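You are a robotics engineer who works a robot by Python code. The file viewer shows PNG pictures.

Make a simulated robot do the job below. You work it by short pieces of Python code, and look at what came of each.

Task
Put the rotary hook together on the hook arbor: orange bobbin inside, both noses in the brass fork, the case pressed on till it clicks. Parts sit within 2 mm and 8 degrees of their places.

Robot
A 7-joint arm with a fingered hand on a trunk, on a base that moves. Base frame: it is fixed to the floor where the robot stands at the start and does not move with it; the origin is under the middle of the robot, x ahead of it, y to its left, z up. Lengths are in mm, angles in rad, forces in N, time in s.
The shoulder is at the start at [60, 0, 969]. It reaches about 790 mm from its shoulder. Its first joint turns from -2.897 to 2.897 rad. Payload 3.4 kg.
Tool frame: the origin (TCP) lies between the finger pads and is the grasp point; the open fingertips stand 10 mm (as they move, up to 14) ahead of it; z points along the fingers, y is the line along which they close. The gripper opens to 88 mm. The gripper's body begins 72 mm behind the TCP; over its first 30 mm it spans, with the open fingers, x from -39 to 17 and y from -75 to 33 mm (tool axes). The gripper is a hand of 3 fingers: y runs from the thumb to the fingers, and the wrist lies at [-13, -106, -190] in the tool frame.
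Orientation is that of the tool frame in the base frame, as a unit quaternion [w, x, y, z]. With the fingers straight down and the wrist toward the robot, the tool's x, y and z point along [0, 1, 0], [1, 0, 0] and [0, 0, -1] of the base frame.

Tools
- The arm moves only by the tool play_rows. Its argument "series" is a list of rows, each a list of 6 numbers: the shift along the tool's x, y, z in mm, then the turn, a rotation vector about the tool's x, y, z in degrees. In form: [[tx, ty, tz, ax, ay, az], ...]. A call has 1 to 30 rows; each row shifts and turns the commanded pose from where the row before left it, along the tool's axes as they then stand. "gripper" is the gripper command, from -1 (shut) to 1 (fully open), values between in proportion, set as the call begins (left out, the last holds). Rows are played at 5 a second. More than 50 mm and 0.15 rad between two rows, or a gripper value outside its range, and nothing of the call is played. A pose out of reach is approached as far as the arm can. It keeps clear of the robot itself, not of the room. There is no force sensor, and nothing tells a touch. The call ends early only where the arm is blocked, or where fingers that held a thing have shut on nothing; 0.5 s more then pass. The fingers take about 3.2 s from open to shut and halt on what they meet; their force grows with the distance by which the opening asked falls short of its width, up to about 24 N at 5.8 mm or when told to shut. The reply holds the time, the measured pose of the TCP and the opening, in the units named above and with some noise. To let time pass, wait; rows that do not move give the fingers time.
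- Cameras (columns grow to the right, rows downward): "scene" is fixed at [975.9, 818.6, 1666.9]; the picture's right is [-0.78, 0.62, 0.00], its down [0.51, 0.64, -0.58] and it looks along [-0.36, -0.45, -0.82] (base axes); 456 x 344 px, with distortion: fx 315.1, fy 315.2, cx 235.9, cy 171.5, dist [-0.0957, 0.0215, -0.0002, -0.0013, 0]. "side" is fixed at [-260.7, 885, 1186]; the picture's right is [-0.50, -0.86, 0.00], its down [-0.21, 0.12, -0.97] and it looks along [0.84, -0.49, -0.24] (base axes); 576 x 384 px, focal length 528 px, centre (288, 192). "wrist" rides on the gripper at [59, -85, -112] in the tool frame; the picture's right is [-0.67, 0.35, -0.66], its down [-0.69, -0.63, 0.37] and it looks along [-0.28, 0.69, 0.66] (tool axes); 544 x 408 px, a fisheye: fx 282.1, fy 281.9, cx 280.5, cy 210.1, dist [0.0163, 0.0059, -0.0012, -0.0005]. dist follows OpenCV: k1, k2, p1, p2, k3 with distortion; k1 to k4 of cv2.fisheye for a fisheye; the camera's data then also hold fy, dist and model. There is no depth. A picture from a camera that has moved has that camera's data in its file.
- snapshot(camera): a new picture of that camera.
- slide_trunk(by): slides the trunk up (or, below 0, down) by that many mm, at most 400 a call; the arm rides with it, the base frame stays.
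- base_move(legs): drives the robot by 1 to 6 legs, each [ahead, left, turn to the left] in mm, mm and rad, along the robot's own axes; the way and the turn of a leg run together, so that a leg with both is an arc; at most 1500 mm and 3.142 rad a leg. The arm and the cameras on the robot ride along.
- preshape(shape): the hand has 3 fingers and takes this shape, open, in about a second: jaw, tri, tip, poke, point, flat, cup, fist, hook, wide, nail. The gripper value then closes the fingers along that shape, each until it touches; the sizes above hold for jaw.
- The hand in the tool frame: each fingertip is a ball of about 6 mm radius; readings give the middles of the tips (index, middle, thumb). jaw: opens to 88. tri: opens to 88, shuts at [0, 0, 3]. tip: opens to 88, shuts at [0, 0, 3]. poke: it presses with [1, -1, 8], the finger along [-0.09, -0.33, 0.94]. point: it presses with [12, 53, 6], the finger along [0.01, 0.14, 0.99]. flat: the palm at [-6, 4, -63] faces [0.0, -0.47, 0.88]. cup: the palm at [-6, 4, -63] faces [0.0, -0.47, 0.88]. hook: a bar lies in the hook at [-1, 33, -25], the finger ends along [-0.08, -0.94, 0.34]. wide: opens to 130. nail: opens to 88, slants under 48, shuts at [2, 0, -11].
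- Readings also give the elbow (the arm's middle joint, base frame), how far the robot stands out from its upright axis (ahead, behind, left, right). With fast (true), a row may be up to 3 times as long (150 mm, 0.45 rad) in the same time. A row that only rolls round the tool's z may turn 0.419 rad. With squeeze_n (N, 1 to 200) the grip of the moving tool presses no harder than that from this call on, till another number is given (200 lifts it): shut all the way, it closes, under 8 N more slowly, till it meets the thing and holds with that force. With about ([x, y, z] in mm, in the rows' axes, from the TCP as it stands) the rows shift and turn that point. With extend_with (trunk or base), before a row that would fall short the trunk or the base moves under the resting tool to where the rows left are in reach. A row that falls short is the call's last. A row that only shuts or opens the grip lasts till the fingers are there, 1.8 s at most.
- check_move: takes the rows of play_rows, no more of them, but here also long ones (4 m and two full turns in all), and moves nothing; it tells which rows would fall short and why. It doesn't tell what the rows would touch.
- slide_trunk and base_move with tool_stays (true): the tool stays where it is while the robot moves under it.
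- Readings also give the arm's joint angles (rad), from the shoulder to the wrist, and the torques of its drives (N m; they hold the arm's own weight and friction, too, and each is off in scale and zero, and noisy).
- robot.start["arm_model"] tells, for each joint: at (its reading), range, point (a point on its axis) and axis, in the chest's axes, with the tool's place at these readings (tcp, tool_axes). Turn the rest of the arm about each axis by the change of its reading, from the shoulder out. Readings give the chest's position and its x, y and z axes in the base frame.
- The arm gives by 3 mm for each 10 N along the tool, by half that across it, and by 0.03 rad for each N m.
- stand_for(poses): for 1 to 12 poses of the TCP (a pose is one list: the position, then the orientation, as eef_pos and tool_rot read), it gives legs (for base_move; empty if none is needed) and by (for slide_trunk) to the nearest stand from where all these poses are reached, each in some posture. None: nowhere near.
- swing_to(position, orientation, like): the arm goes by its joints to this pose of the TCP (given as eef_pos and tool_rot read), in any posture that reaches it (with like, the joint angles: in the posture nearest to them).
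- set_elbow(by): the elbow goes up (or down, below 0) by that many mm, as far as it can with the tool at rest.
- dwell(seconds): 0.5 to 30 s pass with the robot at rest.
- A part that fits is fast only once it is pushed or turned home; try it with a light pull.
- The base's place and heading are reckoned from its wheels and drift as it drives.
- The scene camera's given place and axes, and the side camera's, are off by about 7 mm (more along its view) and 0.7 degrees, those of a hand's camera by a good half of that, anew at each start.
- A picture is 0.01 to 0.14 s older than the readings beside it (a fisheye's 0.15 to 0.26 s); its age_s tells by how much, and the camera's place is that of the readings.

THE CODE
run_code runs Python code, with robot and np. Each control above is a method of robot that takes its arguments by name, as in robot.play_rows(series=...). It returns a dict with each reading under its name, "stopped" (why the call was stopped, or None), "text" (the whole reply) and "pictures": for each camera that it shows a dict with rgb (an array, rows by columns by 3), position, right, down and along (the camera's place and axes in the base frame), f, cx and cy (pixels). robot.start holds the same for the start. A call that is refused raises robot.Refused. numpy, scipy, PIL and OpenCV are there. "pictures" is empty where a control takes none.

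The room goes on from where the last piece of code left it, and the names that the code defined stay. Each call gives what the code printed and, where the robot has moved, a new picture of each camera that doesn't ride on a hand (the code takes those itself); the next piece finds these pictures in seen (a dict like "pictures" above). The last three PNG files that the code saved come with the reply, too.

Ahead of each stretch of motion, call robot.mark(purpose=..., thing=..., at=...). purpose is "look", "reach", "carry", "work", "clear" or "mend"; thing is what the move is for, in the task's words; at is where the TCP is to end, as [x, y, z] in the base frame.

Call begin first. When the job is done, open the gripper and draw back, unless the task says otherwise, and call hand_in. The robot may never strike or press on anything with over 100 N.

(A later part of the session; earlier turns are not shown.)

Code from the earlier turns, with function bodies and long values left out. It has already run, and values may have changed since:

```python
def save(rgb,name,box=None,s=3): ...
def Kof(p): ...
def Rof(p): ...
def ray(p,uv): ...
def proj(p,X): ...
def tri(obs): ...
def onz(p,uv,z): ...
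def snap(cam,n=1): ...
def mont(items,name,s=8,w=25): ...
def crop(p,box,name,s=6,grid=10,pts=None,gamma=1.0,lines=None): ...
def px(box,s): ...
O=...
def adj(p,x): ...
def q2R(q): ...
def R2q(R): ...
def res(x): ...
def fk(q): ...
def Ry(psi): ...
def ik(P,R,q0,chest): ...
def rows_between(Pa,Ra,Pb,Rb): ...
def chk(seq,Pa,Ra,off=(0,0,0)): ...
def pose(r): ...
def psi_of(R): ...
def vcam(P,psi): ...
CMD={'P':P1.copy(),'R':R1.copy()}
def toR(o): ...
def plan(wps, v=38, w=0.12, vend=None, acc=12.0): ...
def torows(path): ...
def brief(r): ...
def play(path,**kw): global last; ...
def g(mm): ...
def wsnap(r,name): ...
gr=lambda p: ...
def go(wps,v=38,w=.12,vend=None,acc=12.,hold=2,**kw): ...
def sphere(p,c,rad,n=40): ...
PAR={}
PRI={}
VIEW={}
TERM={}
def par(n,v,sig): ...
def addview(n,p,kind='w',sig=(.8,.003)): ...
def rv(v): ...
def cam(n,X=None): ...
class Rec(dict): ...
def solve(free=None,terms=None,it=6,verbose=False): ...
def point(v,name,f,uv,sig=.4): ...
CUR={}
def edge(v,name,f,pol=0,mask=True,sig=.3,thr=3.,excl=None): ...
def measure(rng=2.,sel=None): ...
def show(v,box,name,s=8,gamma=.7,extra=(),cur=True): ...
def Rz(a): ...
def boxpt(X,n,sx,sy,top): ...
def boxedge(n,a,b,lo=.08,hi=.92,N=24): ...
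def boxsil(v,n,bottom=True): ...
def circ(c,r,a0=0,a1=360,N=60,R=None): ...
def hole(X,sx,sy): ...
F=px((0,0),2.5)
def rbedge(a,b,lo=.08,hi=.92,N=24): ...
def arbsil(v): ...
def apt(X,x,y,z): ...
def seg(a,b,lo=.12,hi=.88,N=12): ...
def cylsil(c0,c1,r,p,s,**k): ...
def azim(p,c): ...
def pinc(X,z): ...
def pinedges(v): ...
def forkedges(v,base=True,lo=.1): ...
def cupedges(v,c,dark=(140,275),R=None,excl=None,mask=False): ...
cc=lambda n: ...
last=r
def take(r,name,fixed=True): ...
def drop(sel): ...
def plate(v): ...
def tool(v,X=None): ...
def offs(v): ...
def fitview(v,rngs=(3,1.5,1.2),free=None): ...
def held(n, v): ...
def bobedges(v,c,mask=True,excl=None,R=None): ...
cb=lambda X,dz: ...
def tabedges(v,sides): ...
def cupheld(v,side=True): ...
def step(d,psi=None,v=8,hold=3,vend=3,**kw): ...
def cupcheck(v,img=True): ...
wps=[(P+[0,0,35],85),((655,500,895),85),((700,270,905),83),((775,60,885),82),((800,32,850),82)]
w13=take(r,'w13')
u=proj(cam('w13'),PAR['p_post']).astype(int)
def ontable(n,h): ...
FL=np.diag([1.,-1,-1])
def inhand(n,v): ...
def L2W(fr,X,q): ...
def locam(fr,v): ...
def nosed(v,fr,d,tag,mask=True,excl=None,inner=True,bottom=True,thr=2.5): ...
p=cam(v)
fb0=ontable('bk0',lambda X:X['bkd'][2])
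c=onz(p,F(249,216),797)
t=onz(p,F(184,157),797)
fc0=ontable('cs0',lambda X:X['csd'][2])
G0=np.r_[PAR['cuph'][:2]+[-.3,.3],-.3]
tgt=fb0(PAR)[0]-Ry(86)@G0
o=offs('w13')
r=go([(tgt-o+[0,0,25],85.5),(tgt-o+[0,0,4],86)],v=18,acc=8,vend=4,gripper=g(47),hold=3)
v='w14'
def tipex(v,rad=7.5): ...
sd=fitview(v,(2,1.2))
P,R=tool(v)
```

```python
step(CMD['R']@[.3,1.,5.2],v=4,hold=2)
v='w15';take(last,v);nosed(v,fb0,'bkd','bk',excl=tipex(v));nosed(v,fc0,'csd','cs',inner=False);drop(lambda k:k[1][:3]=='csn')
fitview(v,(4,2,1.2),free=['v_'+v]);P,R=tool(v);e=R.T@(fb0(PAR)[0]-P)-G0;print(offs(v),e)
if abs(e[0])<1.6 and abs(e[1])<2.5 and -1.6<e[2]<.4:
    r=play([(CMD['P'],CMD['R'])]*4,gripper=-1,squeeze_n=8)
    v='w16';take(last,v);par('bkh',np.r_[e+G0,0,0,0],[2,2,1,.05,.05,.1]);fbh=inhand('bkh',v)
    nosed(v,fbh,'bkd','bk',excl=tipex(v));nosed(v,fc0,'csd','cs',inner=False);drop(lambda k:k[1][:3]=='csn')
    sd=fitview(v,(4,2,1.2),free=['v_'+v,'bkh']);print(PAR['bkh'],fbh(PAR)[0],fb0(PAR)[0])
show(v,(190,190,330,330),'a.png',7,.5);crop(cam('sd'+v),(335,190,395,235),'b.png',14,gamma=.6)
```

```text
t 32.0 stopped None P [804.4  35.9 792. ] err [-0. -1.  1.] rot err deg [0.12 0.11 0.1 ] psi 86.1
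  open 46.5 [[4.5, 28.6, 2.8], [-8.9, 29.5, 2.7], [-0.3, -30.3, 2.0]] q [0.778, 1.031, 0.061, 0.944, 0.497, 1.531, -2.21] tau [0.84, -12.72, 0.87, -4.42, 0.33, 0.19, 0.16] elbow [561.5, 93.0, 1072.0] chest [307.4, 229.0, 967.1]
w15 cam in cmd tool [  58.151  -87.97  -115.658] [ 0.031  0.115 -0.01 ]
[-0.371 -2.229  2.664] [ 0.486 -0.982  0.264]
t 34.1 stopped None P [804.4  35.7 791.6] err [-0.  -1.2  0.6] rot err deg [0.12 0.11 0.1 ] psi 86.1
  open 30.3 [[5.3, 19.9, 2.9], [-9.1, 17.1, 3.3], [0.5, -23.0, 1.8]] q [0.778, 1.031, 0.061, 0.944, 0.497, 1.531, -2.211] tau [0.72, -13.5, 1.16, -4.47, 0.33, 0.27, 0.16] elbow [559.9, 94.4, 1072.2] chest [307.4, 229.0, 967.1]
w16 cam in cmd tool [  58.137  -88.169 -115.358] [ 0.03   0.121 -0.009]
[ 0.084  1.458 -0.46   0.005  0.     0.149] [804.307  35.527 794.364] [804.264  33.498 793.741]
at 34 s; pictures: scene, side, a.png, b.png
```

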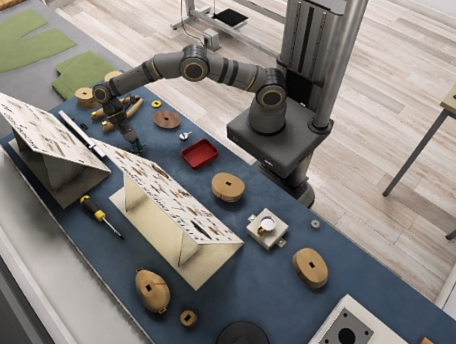

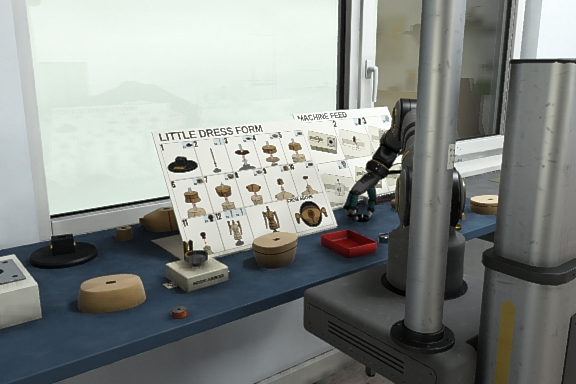

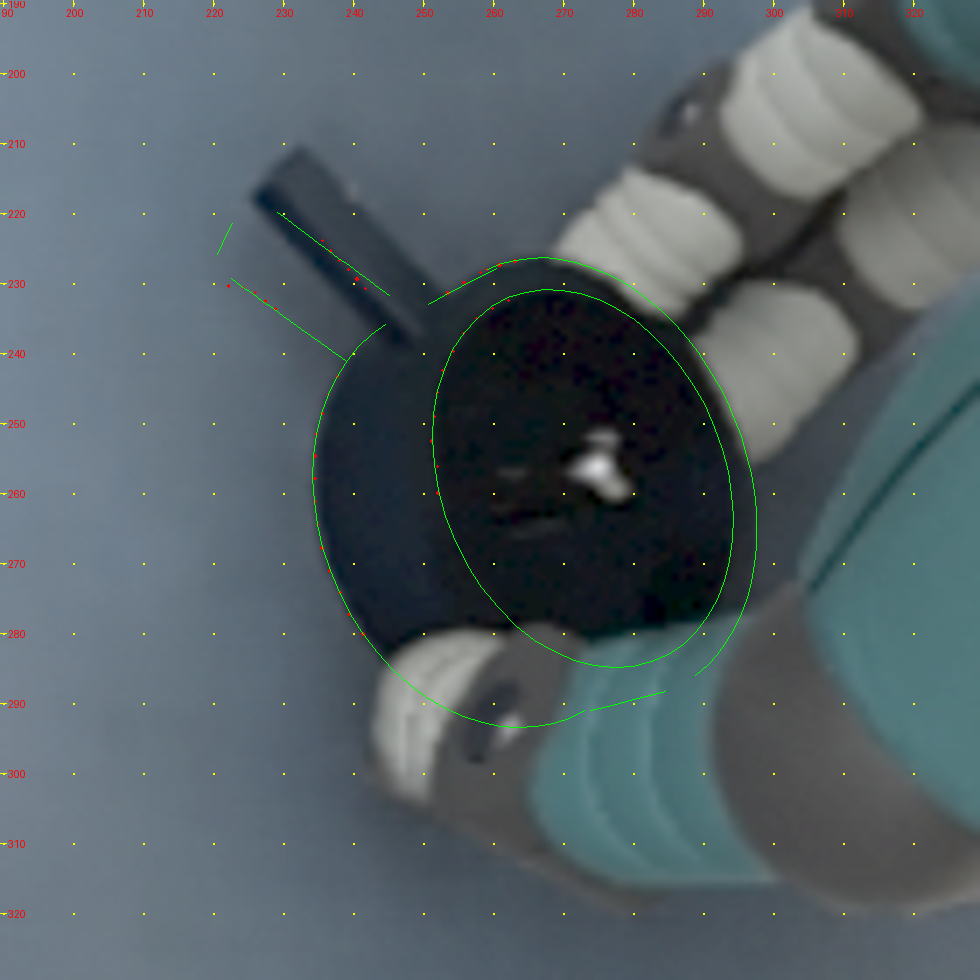

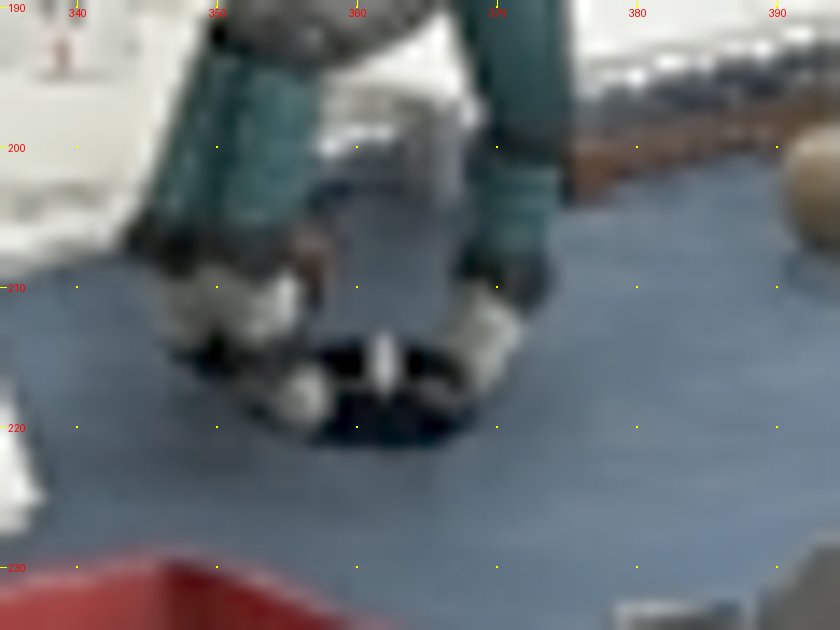

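```python
PAR['bkh'][5]=0;TERM[('w16','ontable')]=(lambda X,f=fbh:np.r_[f(X)[0][2]-X['zt'][0]-X['bkd'][2],30*f(X)[1][:2,2]],.3,1.)
fitview('w16',(1.5,1.2));print(PAR['bkh']);show('w16',(190,190,330,330),'c.png',6,.5)
psi=np.degrees(PAR['arb'][2]-PAR['bkh'][5])-90;print(psi)
tgt=pinc(PAR,58)-Ry(psi)@PAR['bkh'][:3]-[1,-2.5,2.5];P=CMD['P'].copy()
wps=[(P+[-2,0,35],84),((765,38,885),55),((725,75,915),0),((690,210,920),-50),((660,420,905),-76),(tgt+[0,-25,12],psi+.5),(tgt,psi)]
path=plan(wps,v=47,w=.145,acc=16,vend=14);print(len(path),robot.check_move(series=torows(path)[:30])['text'])
q=np.array(last['joint angles'])
for P_,R_ in path[::3]:
    q,e=ik(Rz(-.142)@(P_-last['chest position']),Rz(-.142)@R_,q,np.zeros(3));print(P_.round(),round(psi_of(R_)),q.round(2),round(e,2))
```

```text
[-0.021  1.504 -0.191  0.002  0.002 -0.044]
-79.69102688554962
27 every row is in reach
fingertips at the last pose, as now bent (base frame): [[658.0, 540.0, 864.0], [644.0, 540.0, 865.0], [645.0, 582.0, 866.0]]
[804.  37. 807.] 85 [ 0.77  0.98  0.04  0.98  0.52  1.54 -2.2 ] 0.0
[777.  37. 874.] 65 [ 0.81  0.64 -0.    1.34  0.64  1.39 -2.01] 0.0
[753.  42. 897.] 41 [ 0.81  0.36 -0.06  1.69  0.75  1.12 -1.78] 0.0
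[736.  59. 911.] 16 [ 0.77  0.1  -0.06  1.99  0.76  0.81 -1.43] 0.0
[719.  87. 916.] -9 [ 0.81 -0.14  0.13  2.23  0.53  0.5  -0.78] 0.0
[703. 148. 919.] -33 [ 1.26 -0.48  0.8   2.37  0.31  0.5   0.09] 0.0
[682. 253. 919.] -58 [ 1.21 -0.74  1.15  2.29  0.13  0.87  1.02] 0.0
[663. 392. 908.] -74 [ 1.29 -0.7   1.61  1.94  0.06  1.29  1.71] 0.0
[650. 523. 883.] -79 [ 1.61 -0.79  2.12  1.45  0.1   1.56  2.06] 0.0
at 34 s; pictures: scene, side, c.png
```

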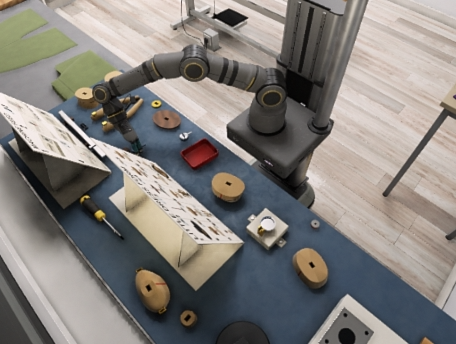

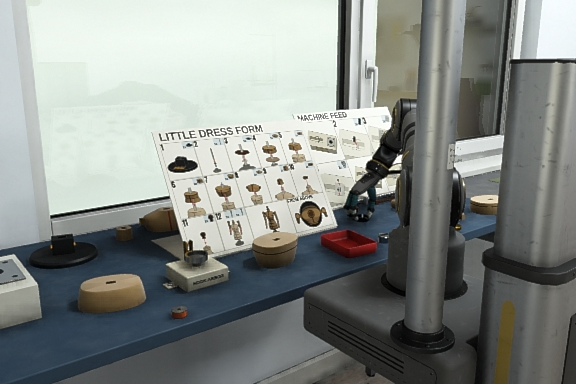

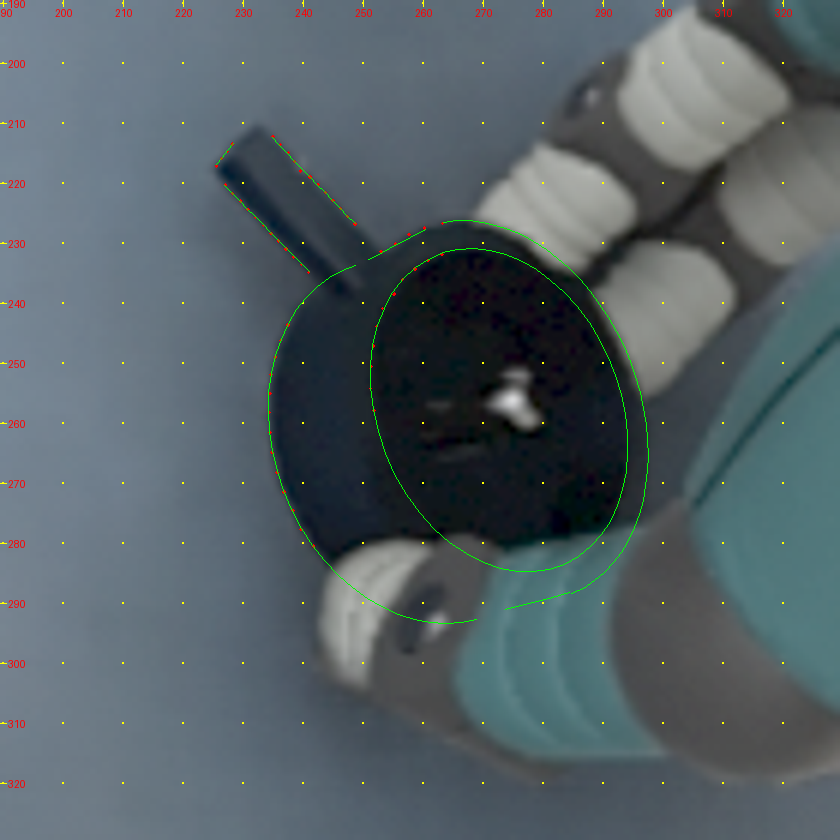

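```python
robot.mark(purpose='carry',thing='hook basket with nose',at=[float(v) for v in pinc(PAR,30)])
r=play(path+[path[-1]]*3)
v='w17';take(r,v);save(VIEW[v]['rgb'],'a.png',None,2.5)
fb=inhand('bkh',v);arbsil(v);forkedges(v);nosed(v,fb,'bkd','bk',excl=tipex(v))
show(v,(130,190,320,385),'b.png',6,.6,extra=[circ(pinc(PAR,22),22)]);crop(cam('sd'+v),(150,200,240,290),'c.png',10,gamma=.7)
```

```text
t 40.7 stopped None P [649.2 558.5 867.9] err [-0.2 -2.8  1.2] rot err deg [0.09 0.24 0.25] psi -79.4
  open 29.5 [[5.3, 19.9, 2.9], [-9.1, 17.1, 3.3], [-0.7, -22.4, 1.8]] q [1.567, -1.133, 1.827, 1.276, 0.471, 1.695, 1.899] tau [0.92, 10.83, -4.15, -2.28, -0.43, 0.08, 0.16] elbow [366.8, 477.4, 1072.8] chest [306.0, 229.3, 969.0]
w17 cam in cmd tool [  58.69   -82.412 -113.836] [0.116 0.25  0.42 ]
at 41 s; pictures: scene, side, a.png, b.png, c.png
```

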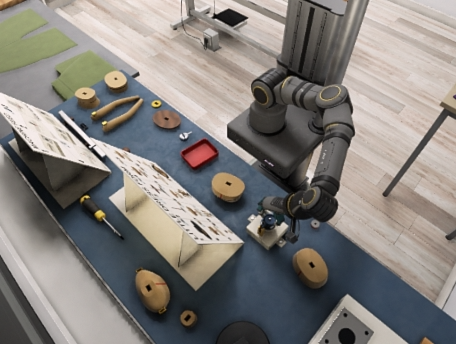

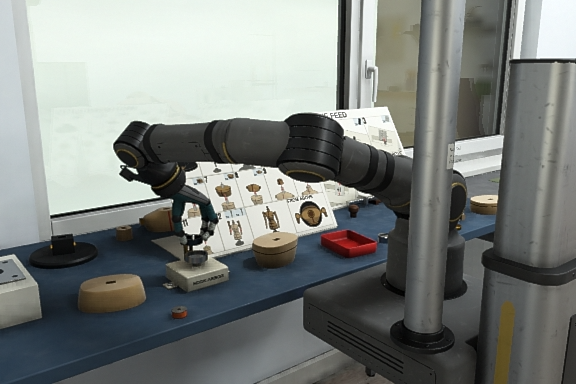

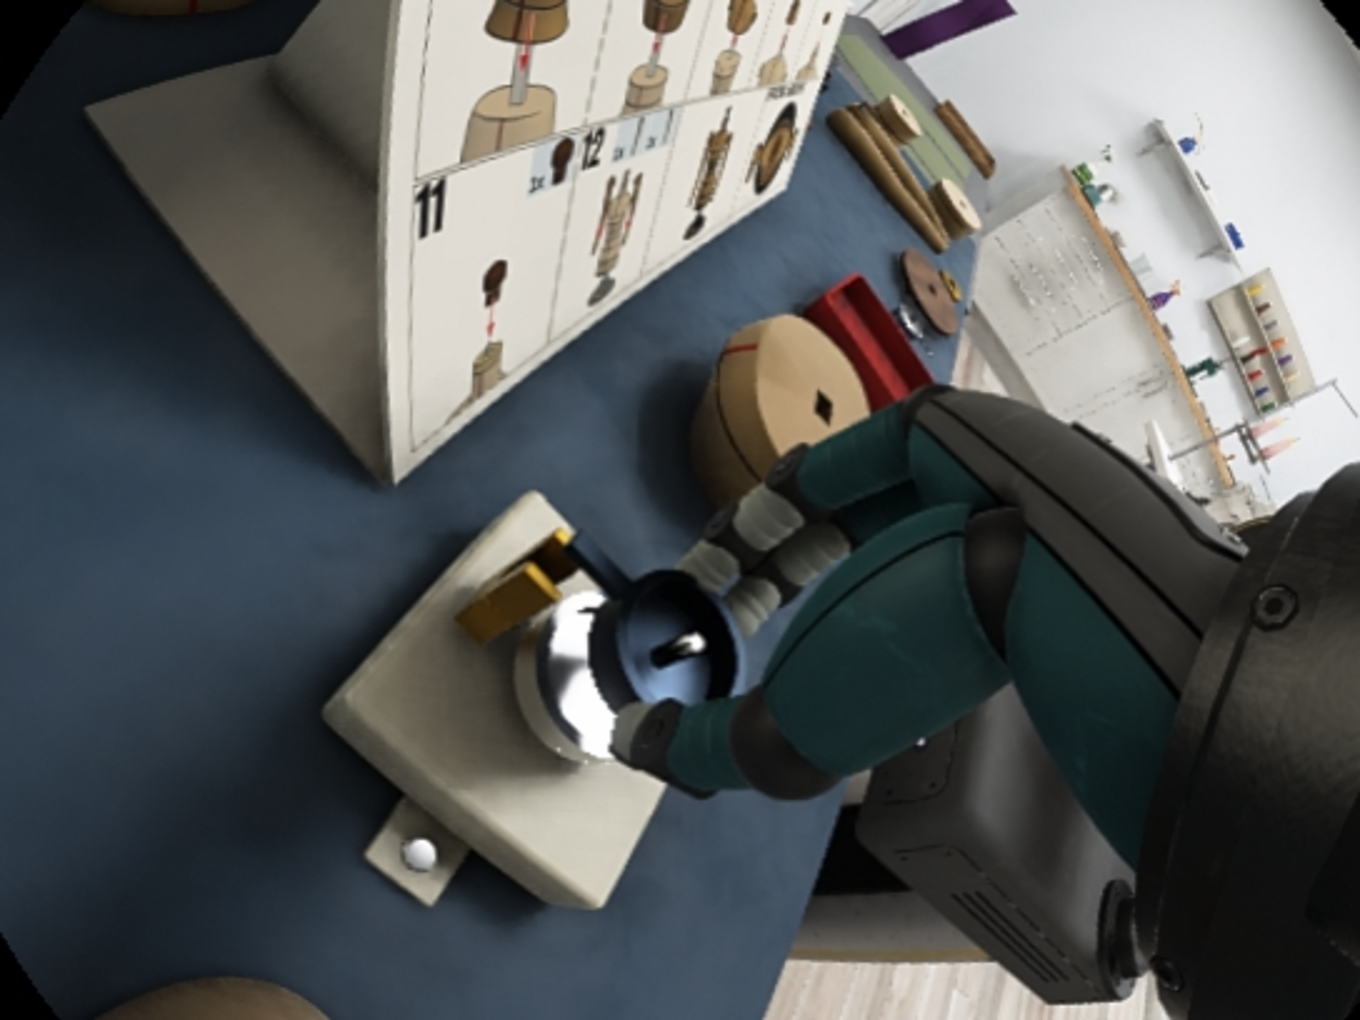

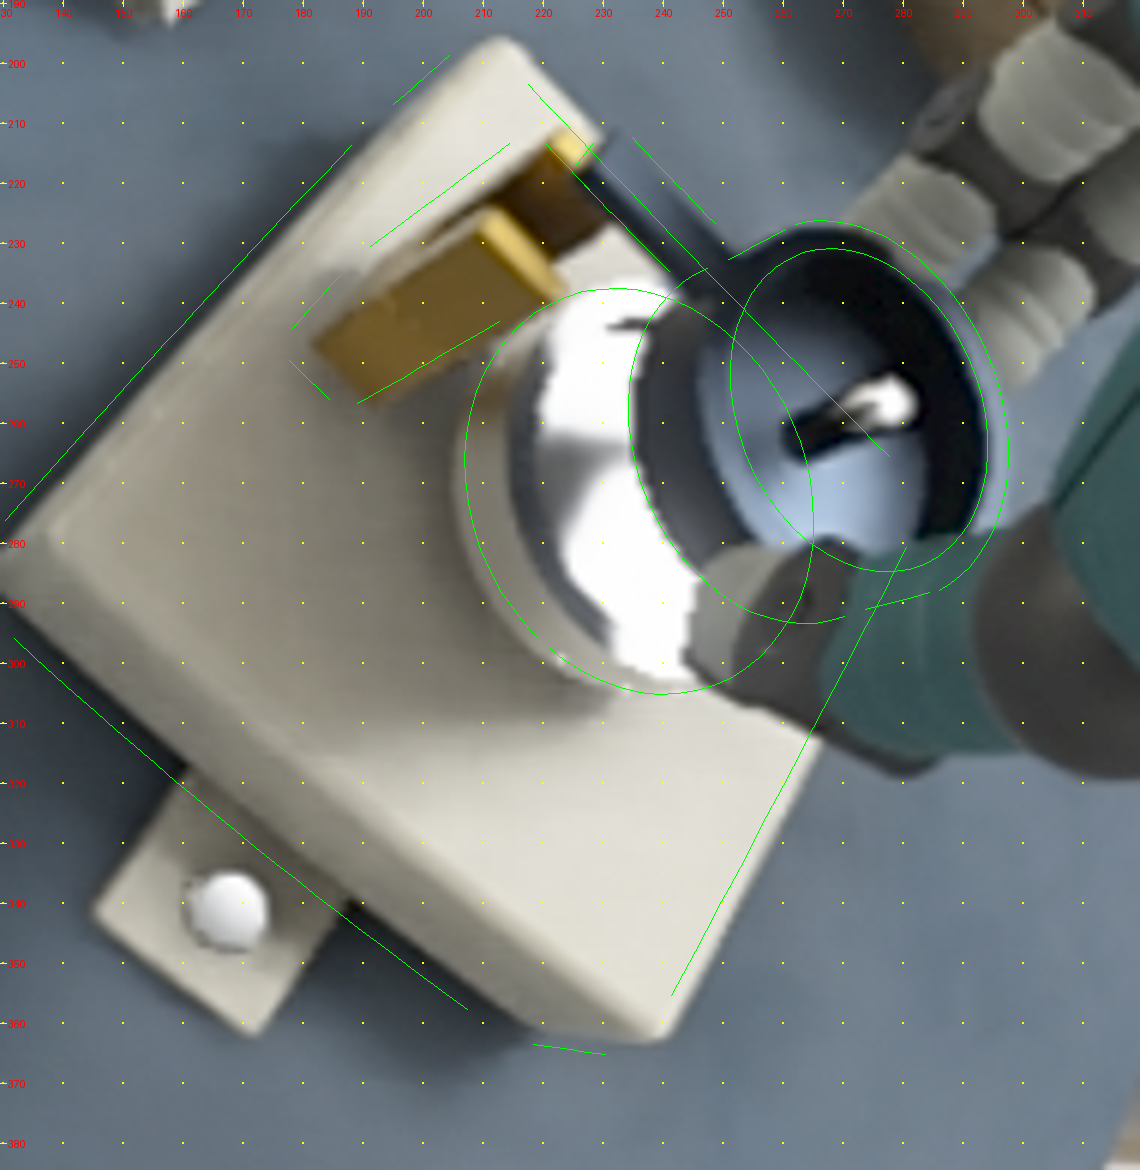

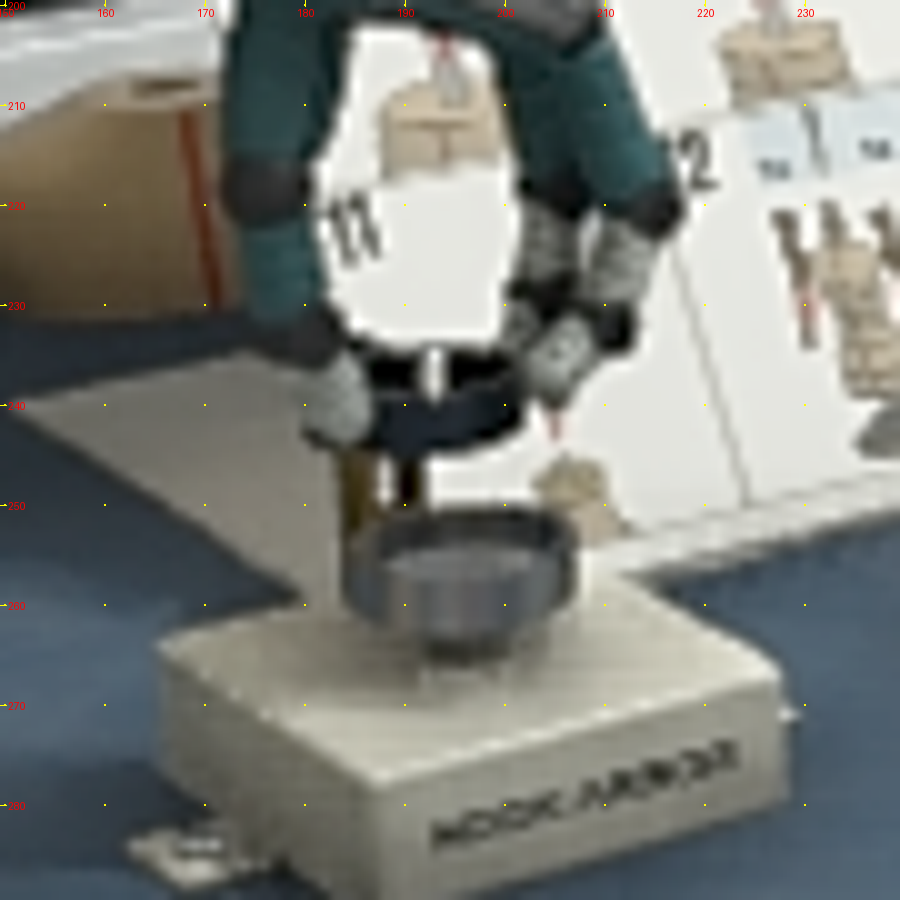

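```python
v='w17';drop(lambda k:k[0]==v);PRI['v_'+v][1][:]=[2]*3+[.006]*3
VIEW[v]['excl']=[(268,258,38),(238,224,12),(250,235,12)]
for n,uv in[('wood1',F(823,406)),('disc',F(932,290)),('ring',F(951,284)),('wood3',F(959,203)),('wood4',F(903,115))]: point(v,n,lambda X,n=n:X['p_'+n],uv,.6)
arbsil(v);tabedges(v,[1]);fitview(v,(5,2.5,1.2),free=['v_'+v]);print(PAR['v_'+v])
def fork2(v):
    fp=lambda X,i,s,z:apt(X,X['fork'][i],s*X['fork'][2],z*X['fork'][3])
    edge(v,'fk1',lambda X,p:seg(fp(X,1,1,0),fp(X,0,1,0),.2,.8,6),thr=5);edge(v,'fk2',lambda X,p:seg(fp(X,0,1,0),fp(X,0,1,1),.1,.6),thr=5)
    edge(v,'fk3',lambda X,p:seg(fp(X,1,-1,0),fp(X,1,-1,1),.7,.95,6),thr=5);edge(v,'fk4',lambda X,p:seg(fp(X,1,1,1),fp(X,0,1,1),.15,.7,6),thr=5,sig=.5)
fork2(v)
par('cupA',[0,0,22],[.3,.3,1]);cA=lambda X,dz:pinc(X,0)+X['cupA']-[0,0,dz]
def cupA(v):
    az=azim(cam(v),cA(PAR,0));ex=tipex(v)
    edge(v,'cAo',lambda X,p:circ(cA(X,0),X['cupd'][0],az-45,az+40,20),thr=4,mask=False,excl=ex);edge(v,'cAi',lambda X,p:circ(cA(X,0),X['cupd'][1],az-45,az+40,20),thr=4,mask=False,excl=ex,sig=.6)
    edge(v,'cAb',lambda X,p:circ(cA(X,X['cupd'][4]),X['cupd'][0],az-30,az+80,20),thr=3,mask=False,excl=ex)
cupA(v)
par('bkh2',PAR['bkh'],[3,3,3,.06,.06,.1]);TERM[('x','bkh')]=(lambda X:(X['bkh2']-X['bkh'])/[.7,.7,.5,.05,.05,.05],1,1.);fb=inhand('bkh2',v)
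nosed(v,fb,'bkd','bk',excl=tipex(v,6.5),mask=False)
par('bkf',[10,2.4],[2,.5])
def bkin(v,fb):
    lc=locam(fb,v);az=np.degrees(np.arctan2(lc[1],lc[0]));ex=tipex(v,6.5)+[tuple(proj(cam(v),L2W(fb,PAR,[0,0,4])))+(9,)]
    edge(v,'bkf',lambda X,p:L2W(fb,X,circ([0,0,-X['bkf'][0]],X['bkd'][1],az+130,az+230,20)),excl=ex,mask=False)
    edge(v,'bkno',lambda X,p:L2W(fb,X,circ([0,0,0],X['bkd'][0],az-30,az+30,14)),excl=ex,mask=False,sig=.5)
bkin(v,fb)
s='sd'+v;lc=locam(fb,s);az=np.degrees(np.arctan2(lc[1],lc[0]))
edge(s,'bko',lambda X,p,fb=fb,az=az:L2W(fb,X,circ([0,0,0],X['bkd'][0],az+135,az+225,12)),excl=[(193,234,2)],thr=8);edge(s,'bkb',lambda X,p,fb=fb,az=az:L2W(fb,X,circ([0,0,-X['bkd'][2]],X['bkd'][0],az+5,az+90,12)),thr=8)
point(s,'post',lambda X,fb=fb:fb(X)[0],(192.9,236.9),.4)
sd=fitview(v,(2,1.5,1.2));measure(1.5,lambda k:k[0]==s);sd=solve(it=3)
for k in['he','zt','arb','fork','cupd','cupA','bkd','bkf','bkh','bkh2','v_'+v]: print(k,PAR[k],sd[k])
def rep(fr,d):
    Ra=Rz(PAR['arb'][2]);o=np.r_[cA(PAR,0)[:2],PAR['arb'][5]];c,R=fr(PAR);Rl=Ra.T@R
    bot=L2W(fr,PAR,[0,0,-PAR[d][2]])-o
    print('top',c-o,'bottom',bot,'tilt deg',np.degrees(R[:2,2]),'yaw err',round(np.degrees(np.arctan2(Rl[1,0],Rl[0,0])),2),'nose in fork',Ra.T@(L2W(fr,PAR,[31,0,0])-apt(PAR,0,0,0)))
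    return bot
rep(fb,'bkd');print(offs(v))
show(v,(170,200,310,320),'a.png',9,.7);show(s,(170,220,225,275),'b.png',16,.8,extra=[circ(cA(PAR,0),22)]);show('sc'+v,(240,195,295,250),'c.png',14,.7,extra=[circ(fb(PAR)[0],17.9),circ(cA(PAR,0),22)])
```

```text
[ 1.514  3.558 -0.171 -0.002 -0.001 -0.002]
he [-1.409  1.697 -1.028  0.004  0.004  0.001] [0.377 0.425 0.533 0.001 0.001 0.001]
zt [782.044] [0.478]
arb [650.262 556.97    0.136  44.967  45.    811.423] [0.446 0.45  0.001 0.111 2.    0.478]
fork [26.692 36.865  7.653 40.505 20.   ] [0.128 0.192 0.101 0.272 4.   ]
cupd [21.993 18.41  22.     8.09  11.116] [0.064 0.057 0.338 0.05  0.093]
cupA [-0.129 -0.152 23.273] [0.184 0.238 0.491]
bkd [17.939 15.191 11.7   33.875  2.391  3.394  0.011] [0.077 0.066 0.126 0.143 0.13  0.355 0.049]
bkf [10.267  2.4  ] [0.291 0.5  ]
bkh [ 0.232  1.077 -0.351  0.003  0.002 -0.05 ] [0.403 0.476 0.503 0.009 0.008 0.009]
bkh2 [-0.02   0.86  -0.267  0.007 -0.042 -0.071] [0.396 0.455 0.473 0.008 0.008 0.009]
v_w17 [ 2.208  3.141 -0.057 -0.002  0.004 -0.002] [0.875 0.826 0.369 0.002 0.003 0.001]
top [ 1.516  3.639 57.02 ] bottom [ 0.92   3.626 45.336] tilt deg [2.919 0.064] yaw err -1.25 nose in fork [32.866  2.684 55.448]
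[2.157 0.089 1.514]
at 41 s; pictures: a.png, b.png, c.png
```

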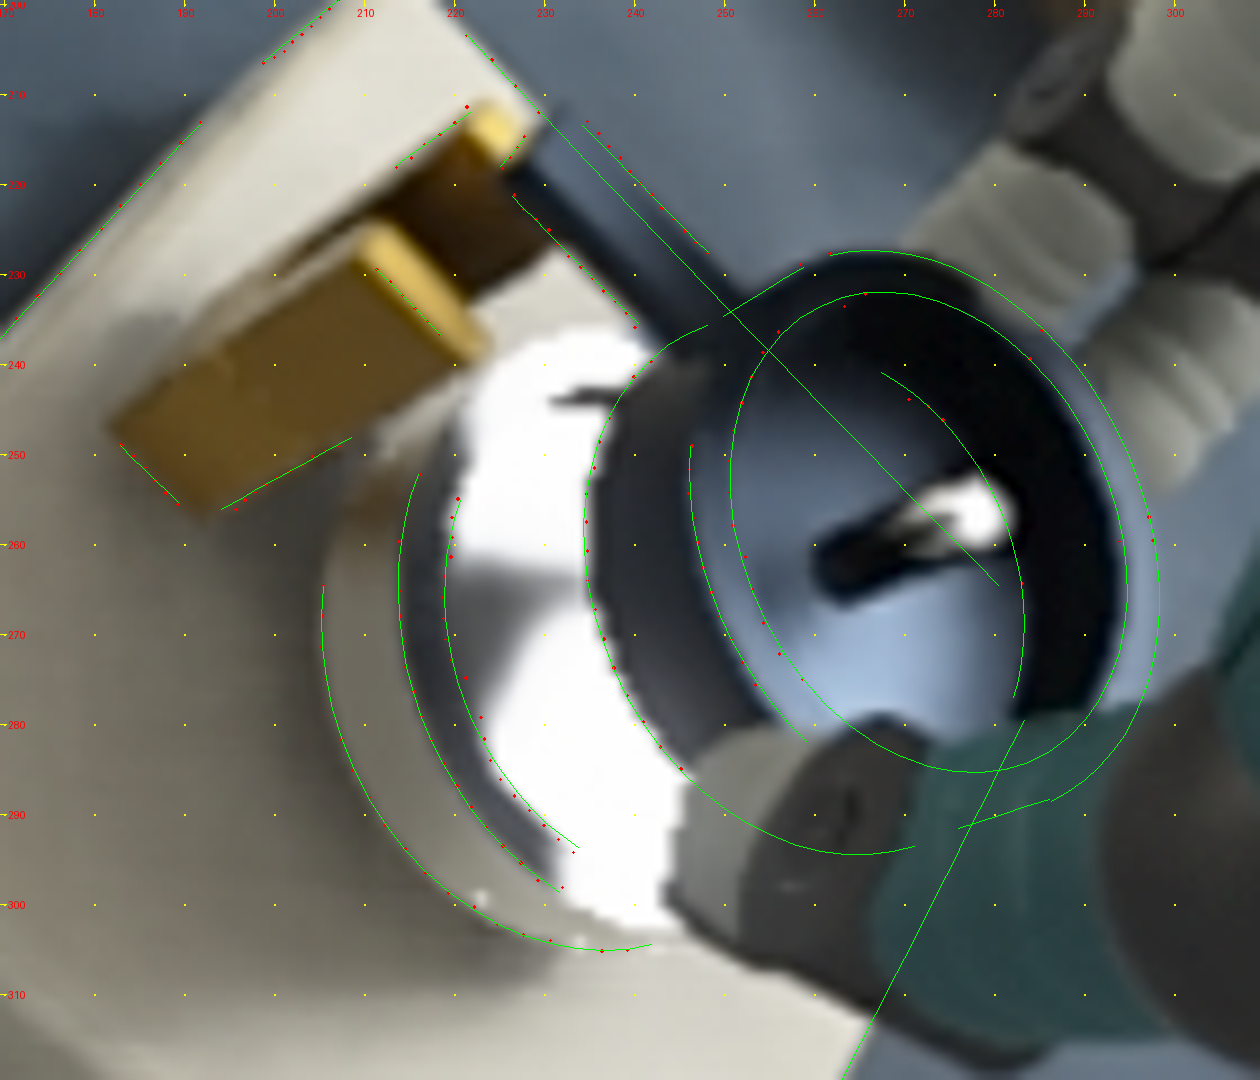

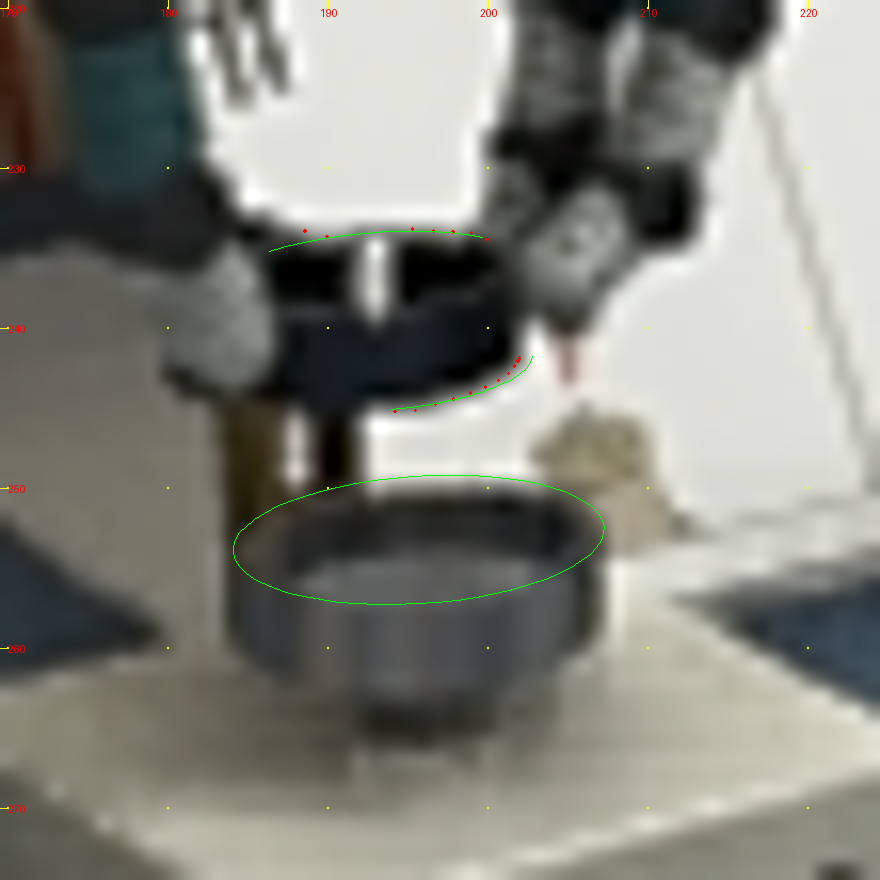

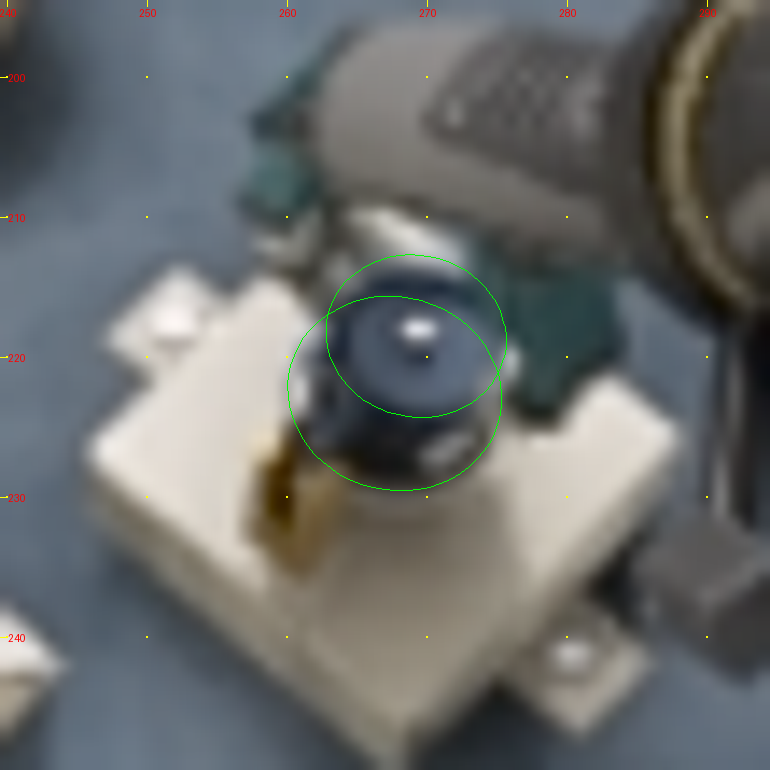

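```python
def aim(v,fr,ztop,gain=1.,tilt=0.,yaw=0.,ref=0.,extra=(0,0,0),**kw):
    # move so that the part's axis point (ref below its top) lies on the arbor axis and its top at ztop above the block
    c,R=fr(PAR);P,Rt=tool(v);Rl=Rz(PAR['arb'][2]).T@R
    w=tilt*np.cross(R[:,2],[0,0,1.])+np.array([0,0,-yaw*np.arctan2(Rl[1,0],Rl[0,0])]);dR=rv(w)
    c2=P+dR@(c-P);b2=P+dR@(c-ref*R[:,2]-P)
    d=np.r_[gain*(cA(PAR,0)[:2]-b2[:2]),PAR['arb'][5]+ztop-c2[2]]+extra;print('move',d,np.degrees(w))
    P0_=CMD['P'];R2=dR@CMD['R'];vv=kw.pop('vv',6);wps=[(P0_+d,R2)]
    if abs(d[2])>5: wps=[(P0_+d*[.85,.85,.5],R2)]+wps
    return go(wps,v=vv,acc=min(vv,4),vend=min(vv,3),hold=kw.pop('hold',3),**kw)
def locate(v,ref):
    PRI['v_'+v]=(PAR['v_'+ref].copy(),np.array([1.]*3+[.002]*3));PAR['v_'+v]=PAR['v_'+ref].copy()
    VIEW[v]['excl']=[(268,258,42),(238,224,14),(250,235,12),(228,220,12)]
    arbsil(v);tabedges(v,[1]);fork2(v);CUR.pop((v,'fk3'));CUR.pop((v,'fk4'));fitview(v,(3,1.5,1.2),free=['v_'+v])
def bkcheck(v,ref,prev):
    take(last,v);locate(v,ref);n='h_'+v;par(n,PAR[prev],[.5,.5,.4,.04,.04,.05]);fb=inhand(n,v)
    nosed(v,fb,'bkd','bk',excl=tipex(v,6.5),mask=False);bkin(v,fb);fitview(v,(2,1.2),free=[n])
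    print('in hand change',PAR[n]-PAR['bkh2'],'offs',offs(v));rep(fb,'bkd')
    show(v,(170,185,320,320),'a.png',8,.7,extra=[circ(cA(PAR,0),22),circ(cA(PAR,0),18.4)]);show('sd'+v,(170,220,225,275),'b.png',14,.7,extra=[circ(fb(PAR)[0],17.9)])
    return fb
aim('w17',fb,45,tilt=.7,yaw=1,ref=8);fb=bkcheck('w18','w17','bkh2')
```

```text
move [ -1.402  -3.633 -12.025] [ 0.045 -2.043  1.246]
t 42.0 stopped None P [647.8 556.6 855.1] err [-0.2 -1.1  0.5] rot err deg [-0.08 -0.15  0.15] psi -78.3
  open 29.5 [[5.3, 19.9, 2.9], [-9.1, 17.1, 3.3], [-0.7, -22.4, 1.8]] q [1.513, -1.147, 1.817, 1.349, 0.469, 1.623, 1.909] tau [1.11, 9.89, -4.38, -2.28, -0.42, 0.06, 0.15] elbow [352.0, 480.4, 1070.7] chest [305.9, 229.3, 969.0]
w18 cam in cmd tool [  59.483  -83.224 -114.542] [-0.039 -0.093  0.118]
in hand change [ 0.064 -0.113 -0.094 -0.001  0.004  0.012] offs [2.233 0.007 2.543]
top [ 0.23   0.05  46.126] bottom [ 0.156 -0.006 34.427] tilt deg [0.364 0.273] yaw err 0.44 nose in fork [31.152  0.213 45.91 ]
at 42 s; pictures: scene, side, a.png, b.png
```

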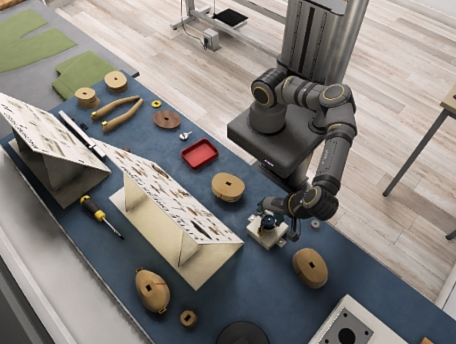

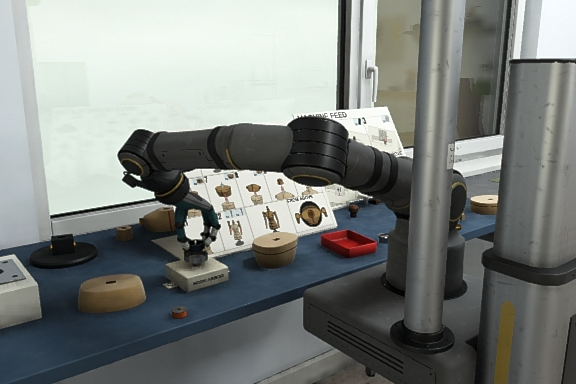

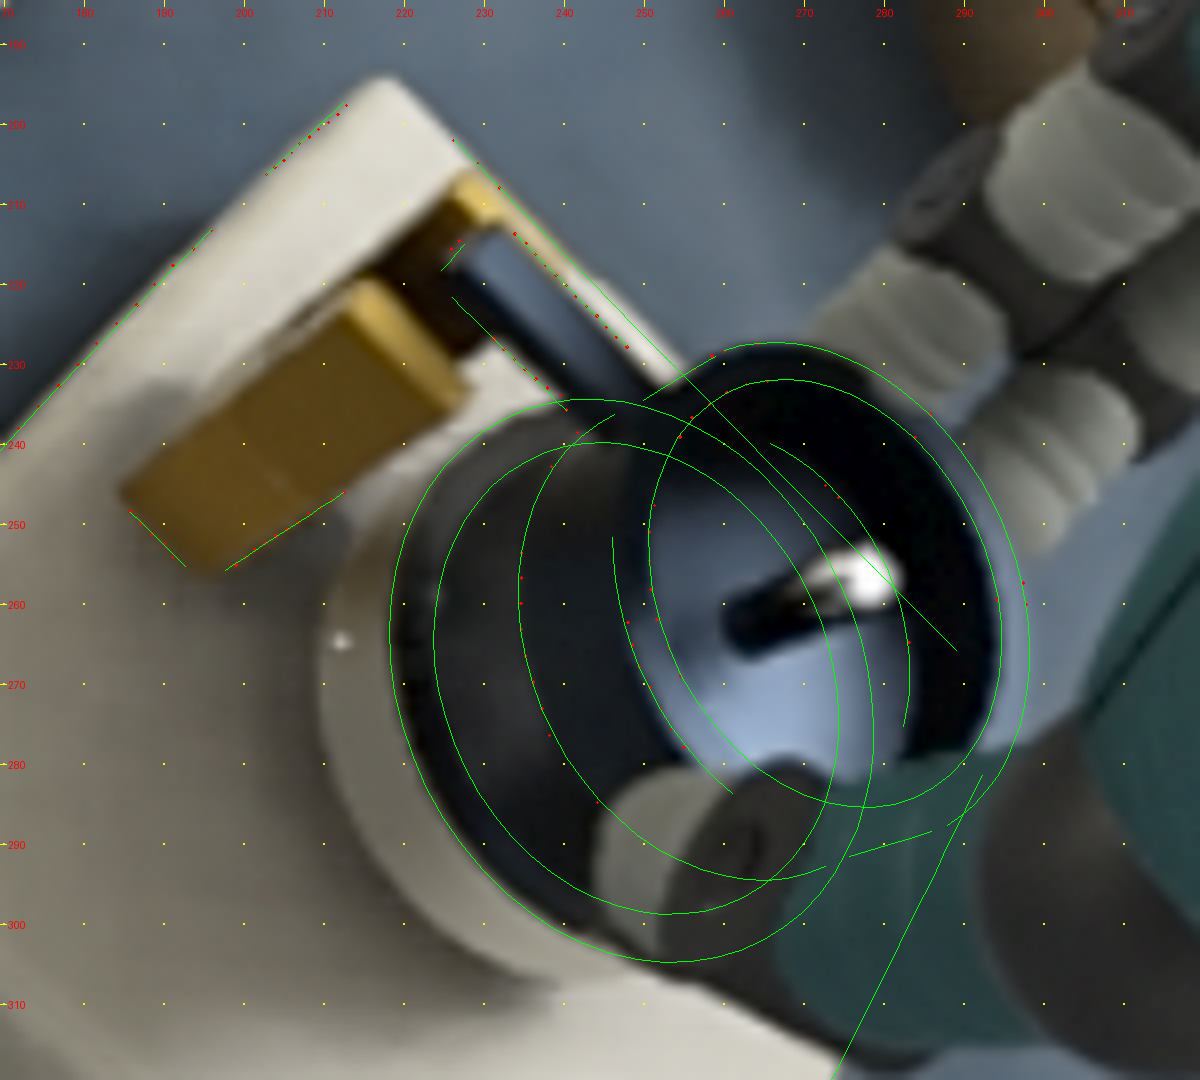

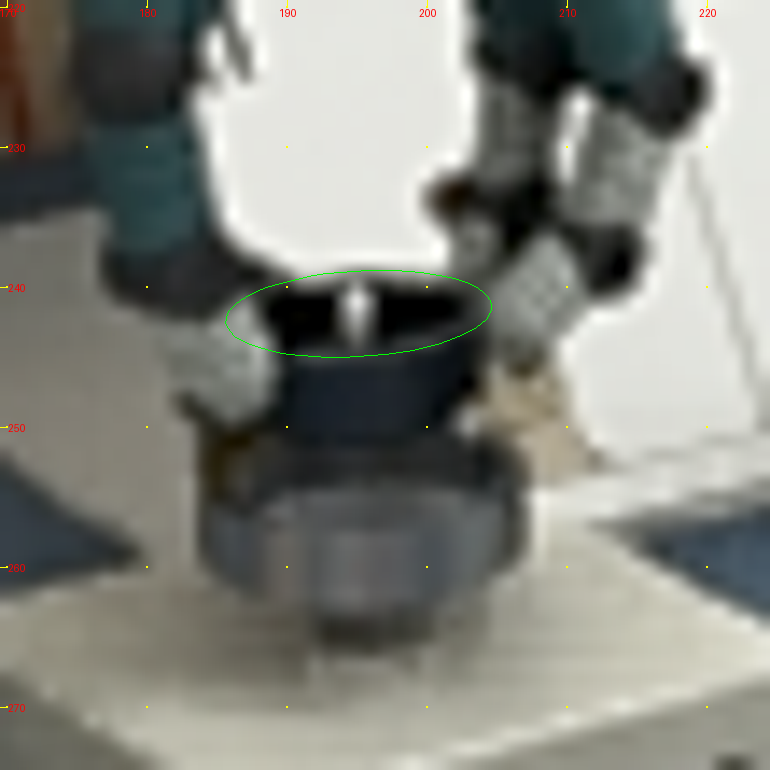

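```python
aim('w18',fb,36.5,ref=10,vv=4);fb=bkcheck('w19','w18','h_w18')
```

```text
move [-0.167 -0.002 -9.626] [0. 0. 0.]
t 43.3 stopped None P [648.6 555.9 846.9] err [ 0.8 -1.8  1.9] rot err deg [-0.08 -0.15  0.15] psi -78.3
  open 29.7 [[5.3, 19.9, 2.9], [-9.1, 17.1, 3.3], [0.4, -23.4, 2.5]] q [1.511, -1.162, 1.827, 1.361, 0.482, 1.604, 1.915] tau [0.68, 9.95, -4.4, -2.1, -0.44, 0.06, 0.13] elbow [350.9, 479.3, 1063.6] chest [305.9, 229.3, 969.0]
w19 cam in cmd tool [  59.087  -83.001 -114.281] [-0.119 -0.079  0.034]
in hand change [ 0.351 -0.189 -0.083 -0.007  0.002 -0.016] offs [2.229 0.199 2.205]
top [ 0.326  0.372 36.161] bottom [ 0.239  0.233 24.463] tilt deg [0.427 0.682] yaw err -1.17 nose in fork [31.284 -0.353 35.889]
at 43 s; pictures: scene, side, a.png, b.png
```

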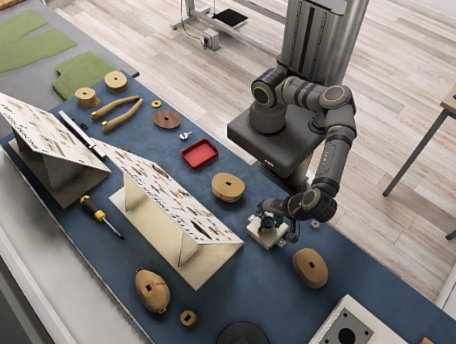

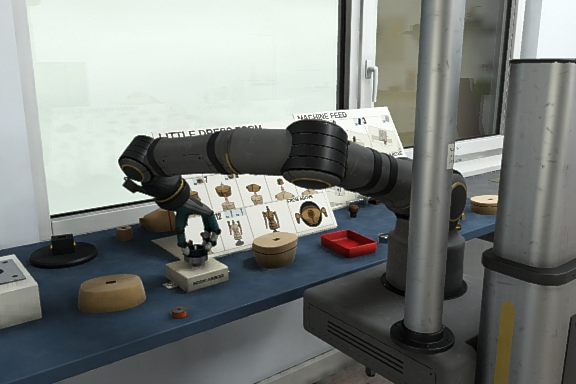

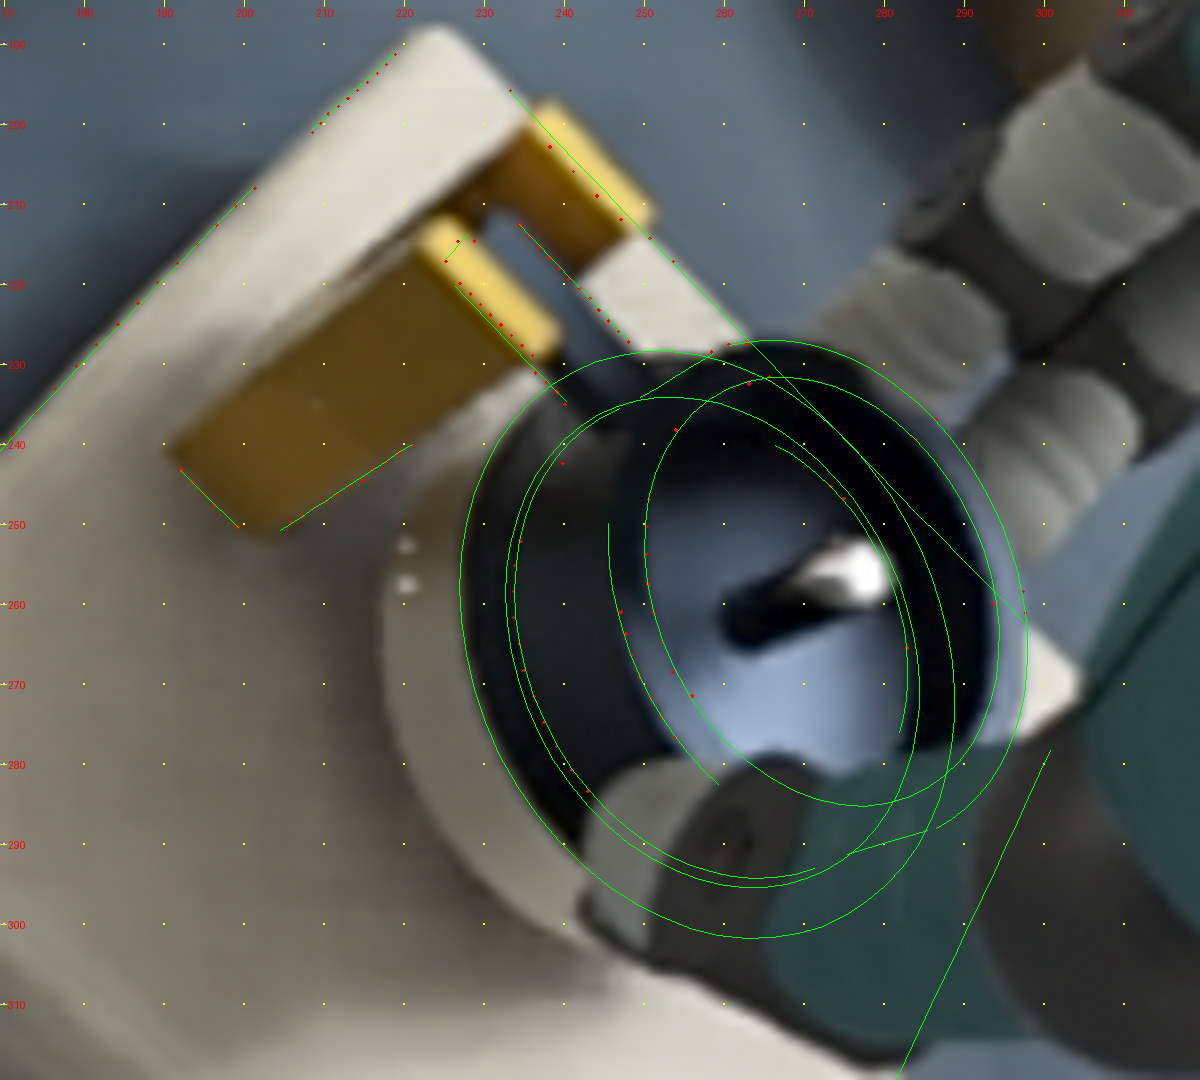

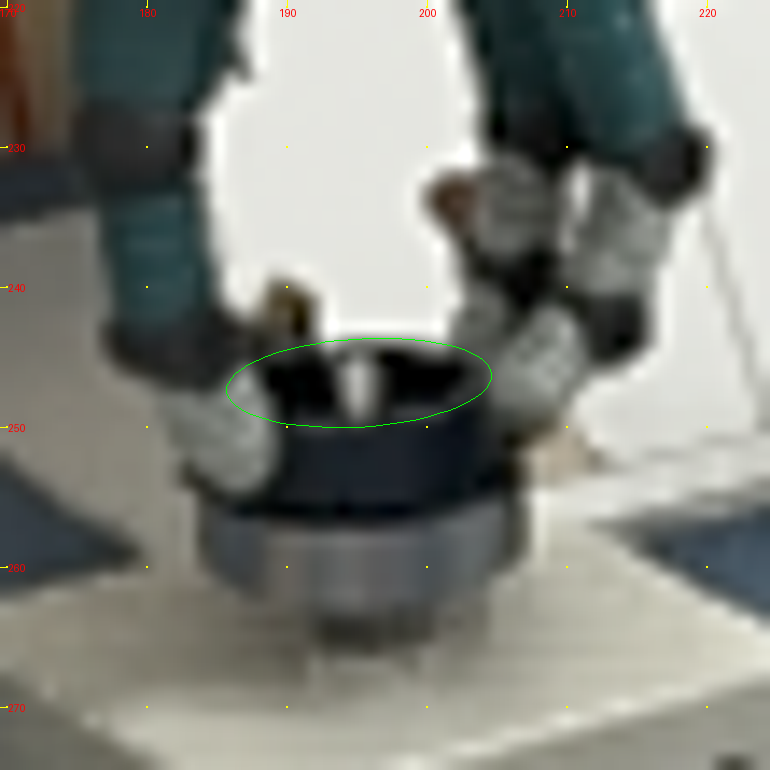

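```python
aim('w19',fb,31.,ref=10,vv=2.5,extra=(0,-.1,0));fb=bkcheck('w20','w19','h_w19')
```

```text
move [-0.251 -0.353 -5.161] [0. 0. 0.]
t 44.6 stopped None P [647.4 555.6 841.5] err [-0.2 -1.7  1.6] rot err deg [-0.19 -0.16  0.03] psi -78.4
  open 29.8 [[5.3, 19.9, 2.9], [-8.9, 18.6, 2.1], [0.4, -23.4, 2.5]] q [1.511, -1.168, 1.831, 1.365, 0.487, 1.597, 1.918] tau [0.86, 9.32, -3.4, -1.78, 0.08, -0.04, 0.1] elbow [353.8, 481.1, 1064.7] chest [305.8, 229.0, 969.0]
w20 cam in cmd tool [  58.499  -83.278 -114.765] [-0.173 -0.19   0.156]
in hand change [ 0.248 -0.18  -0.016 -0.014  0.001  0.011] offs [ 2.255 -0.294  3.394]
top [ 0.003 -0.503 32.121] bottom [-0.042 -0.756 20.424] tilt deg [0.221 1.242] yaw err 0.46 nose in fork [30.852 -0.291 31.906]
at 45 s; pictures: scene, side, a.png, b.png
```

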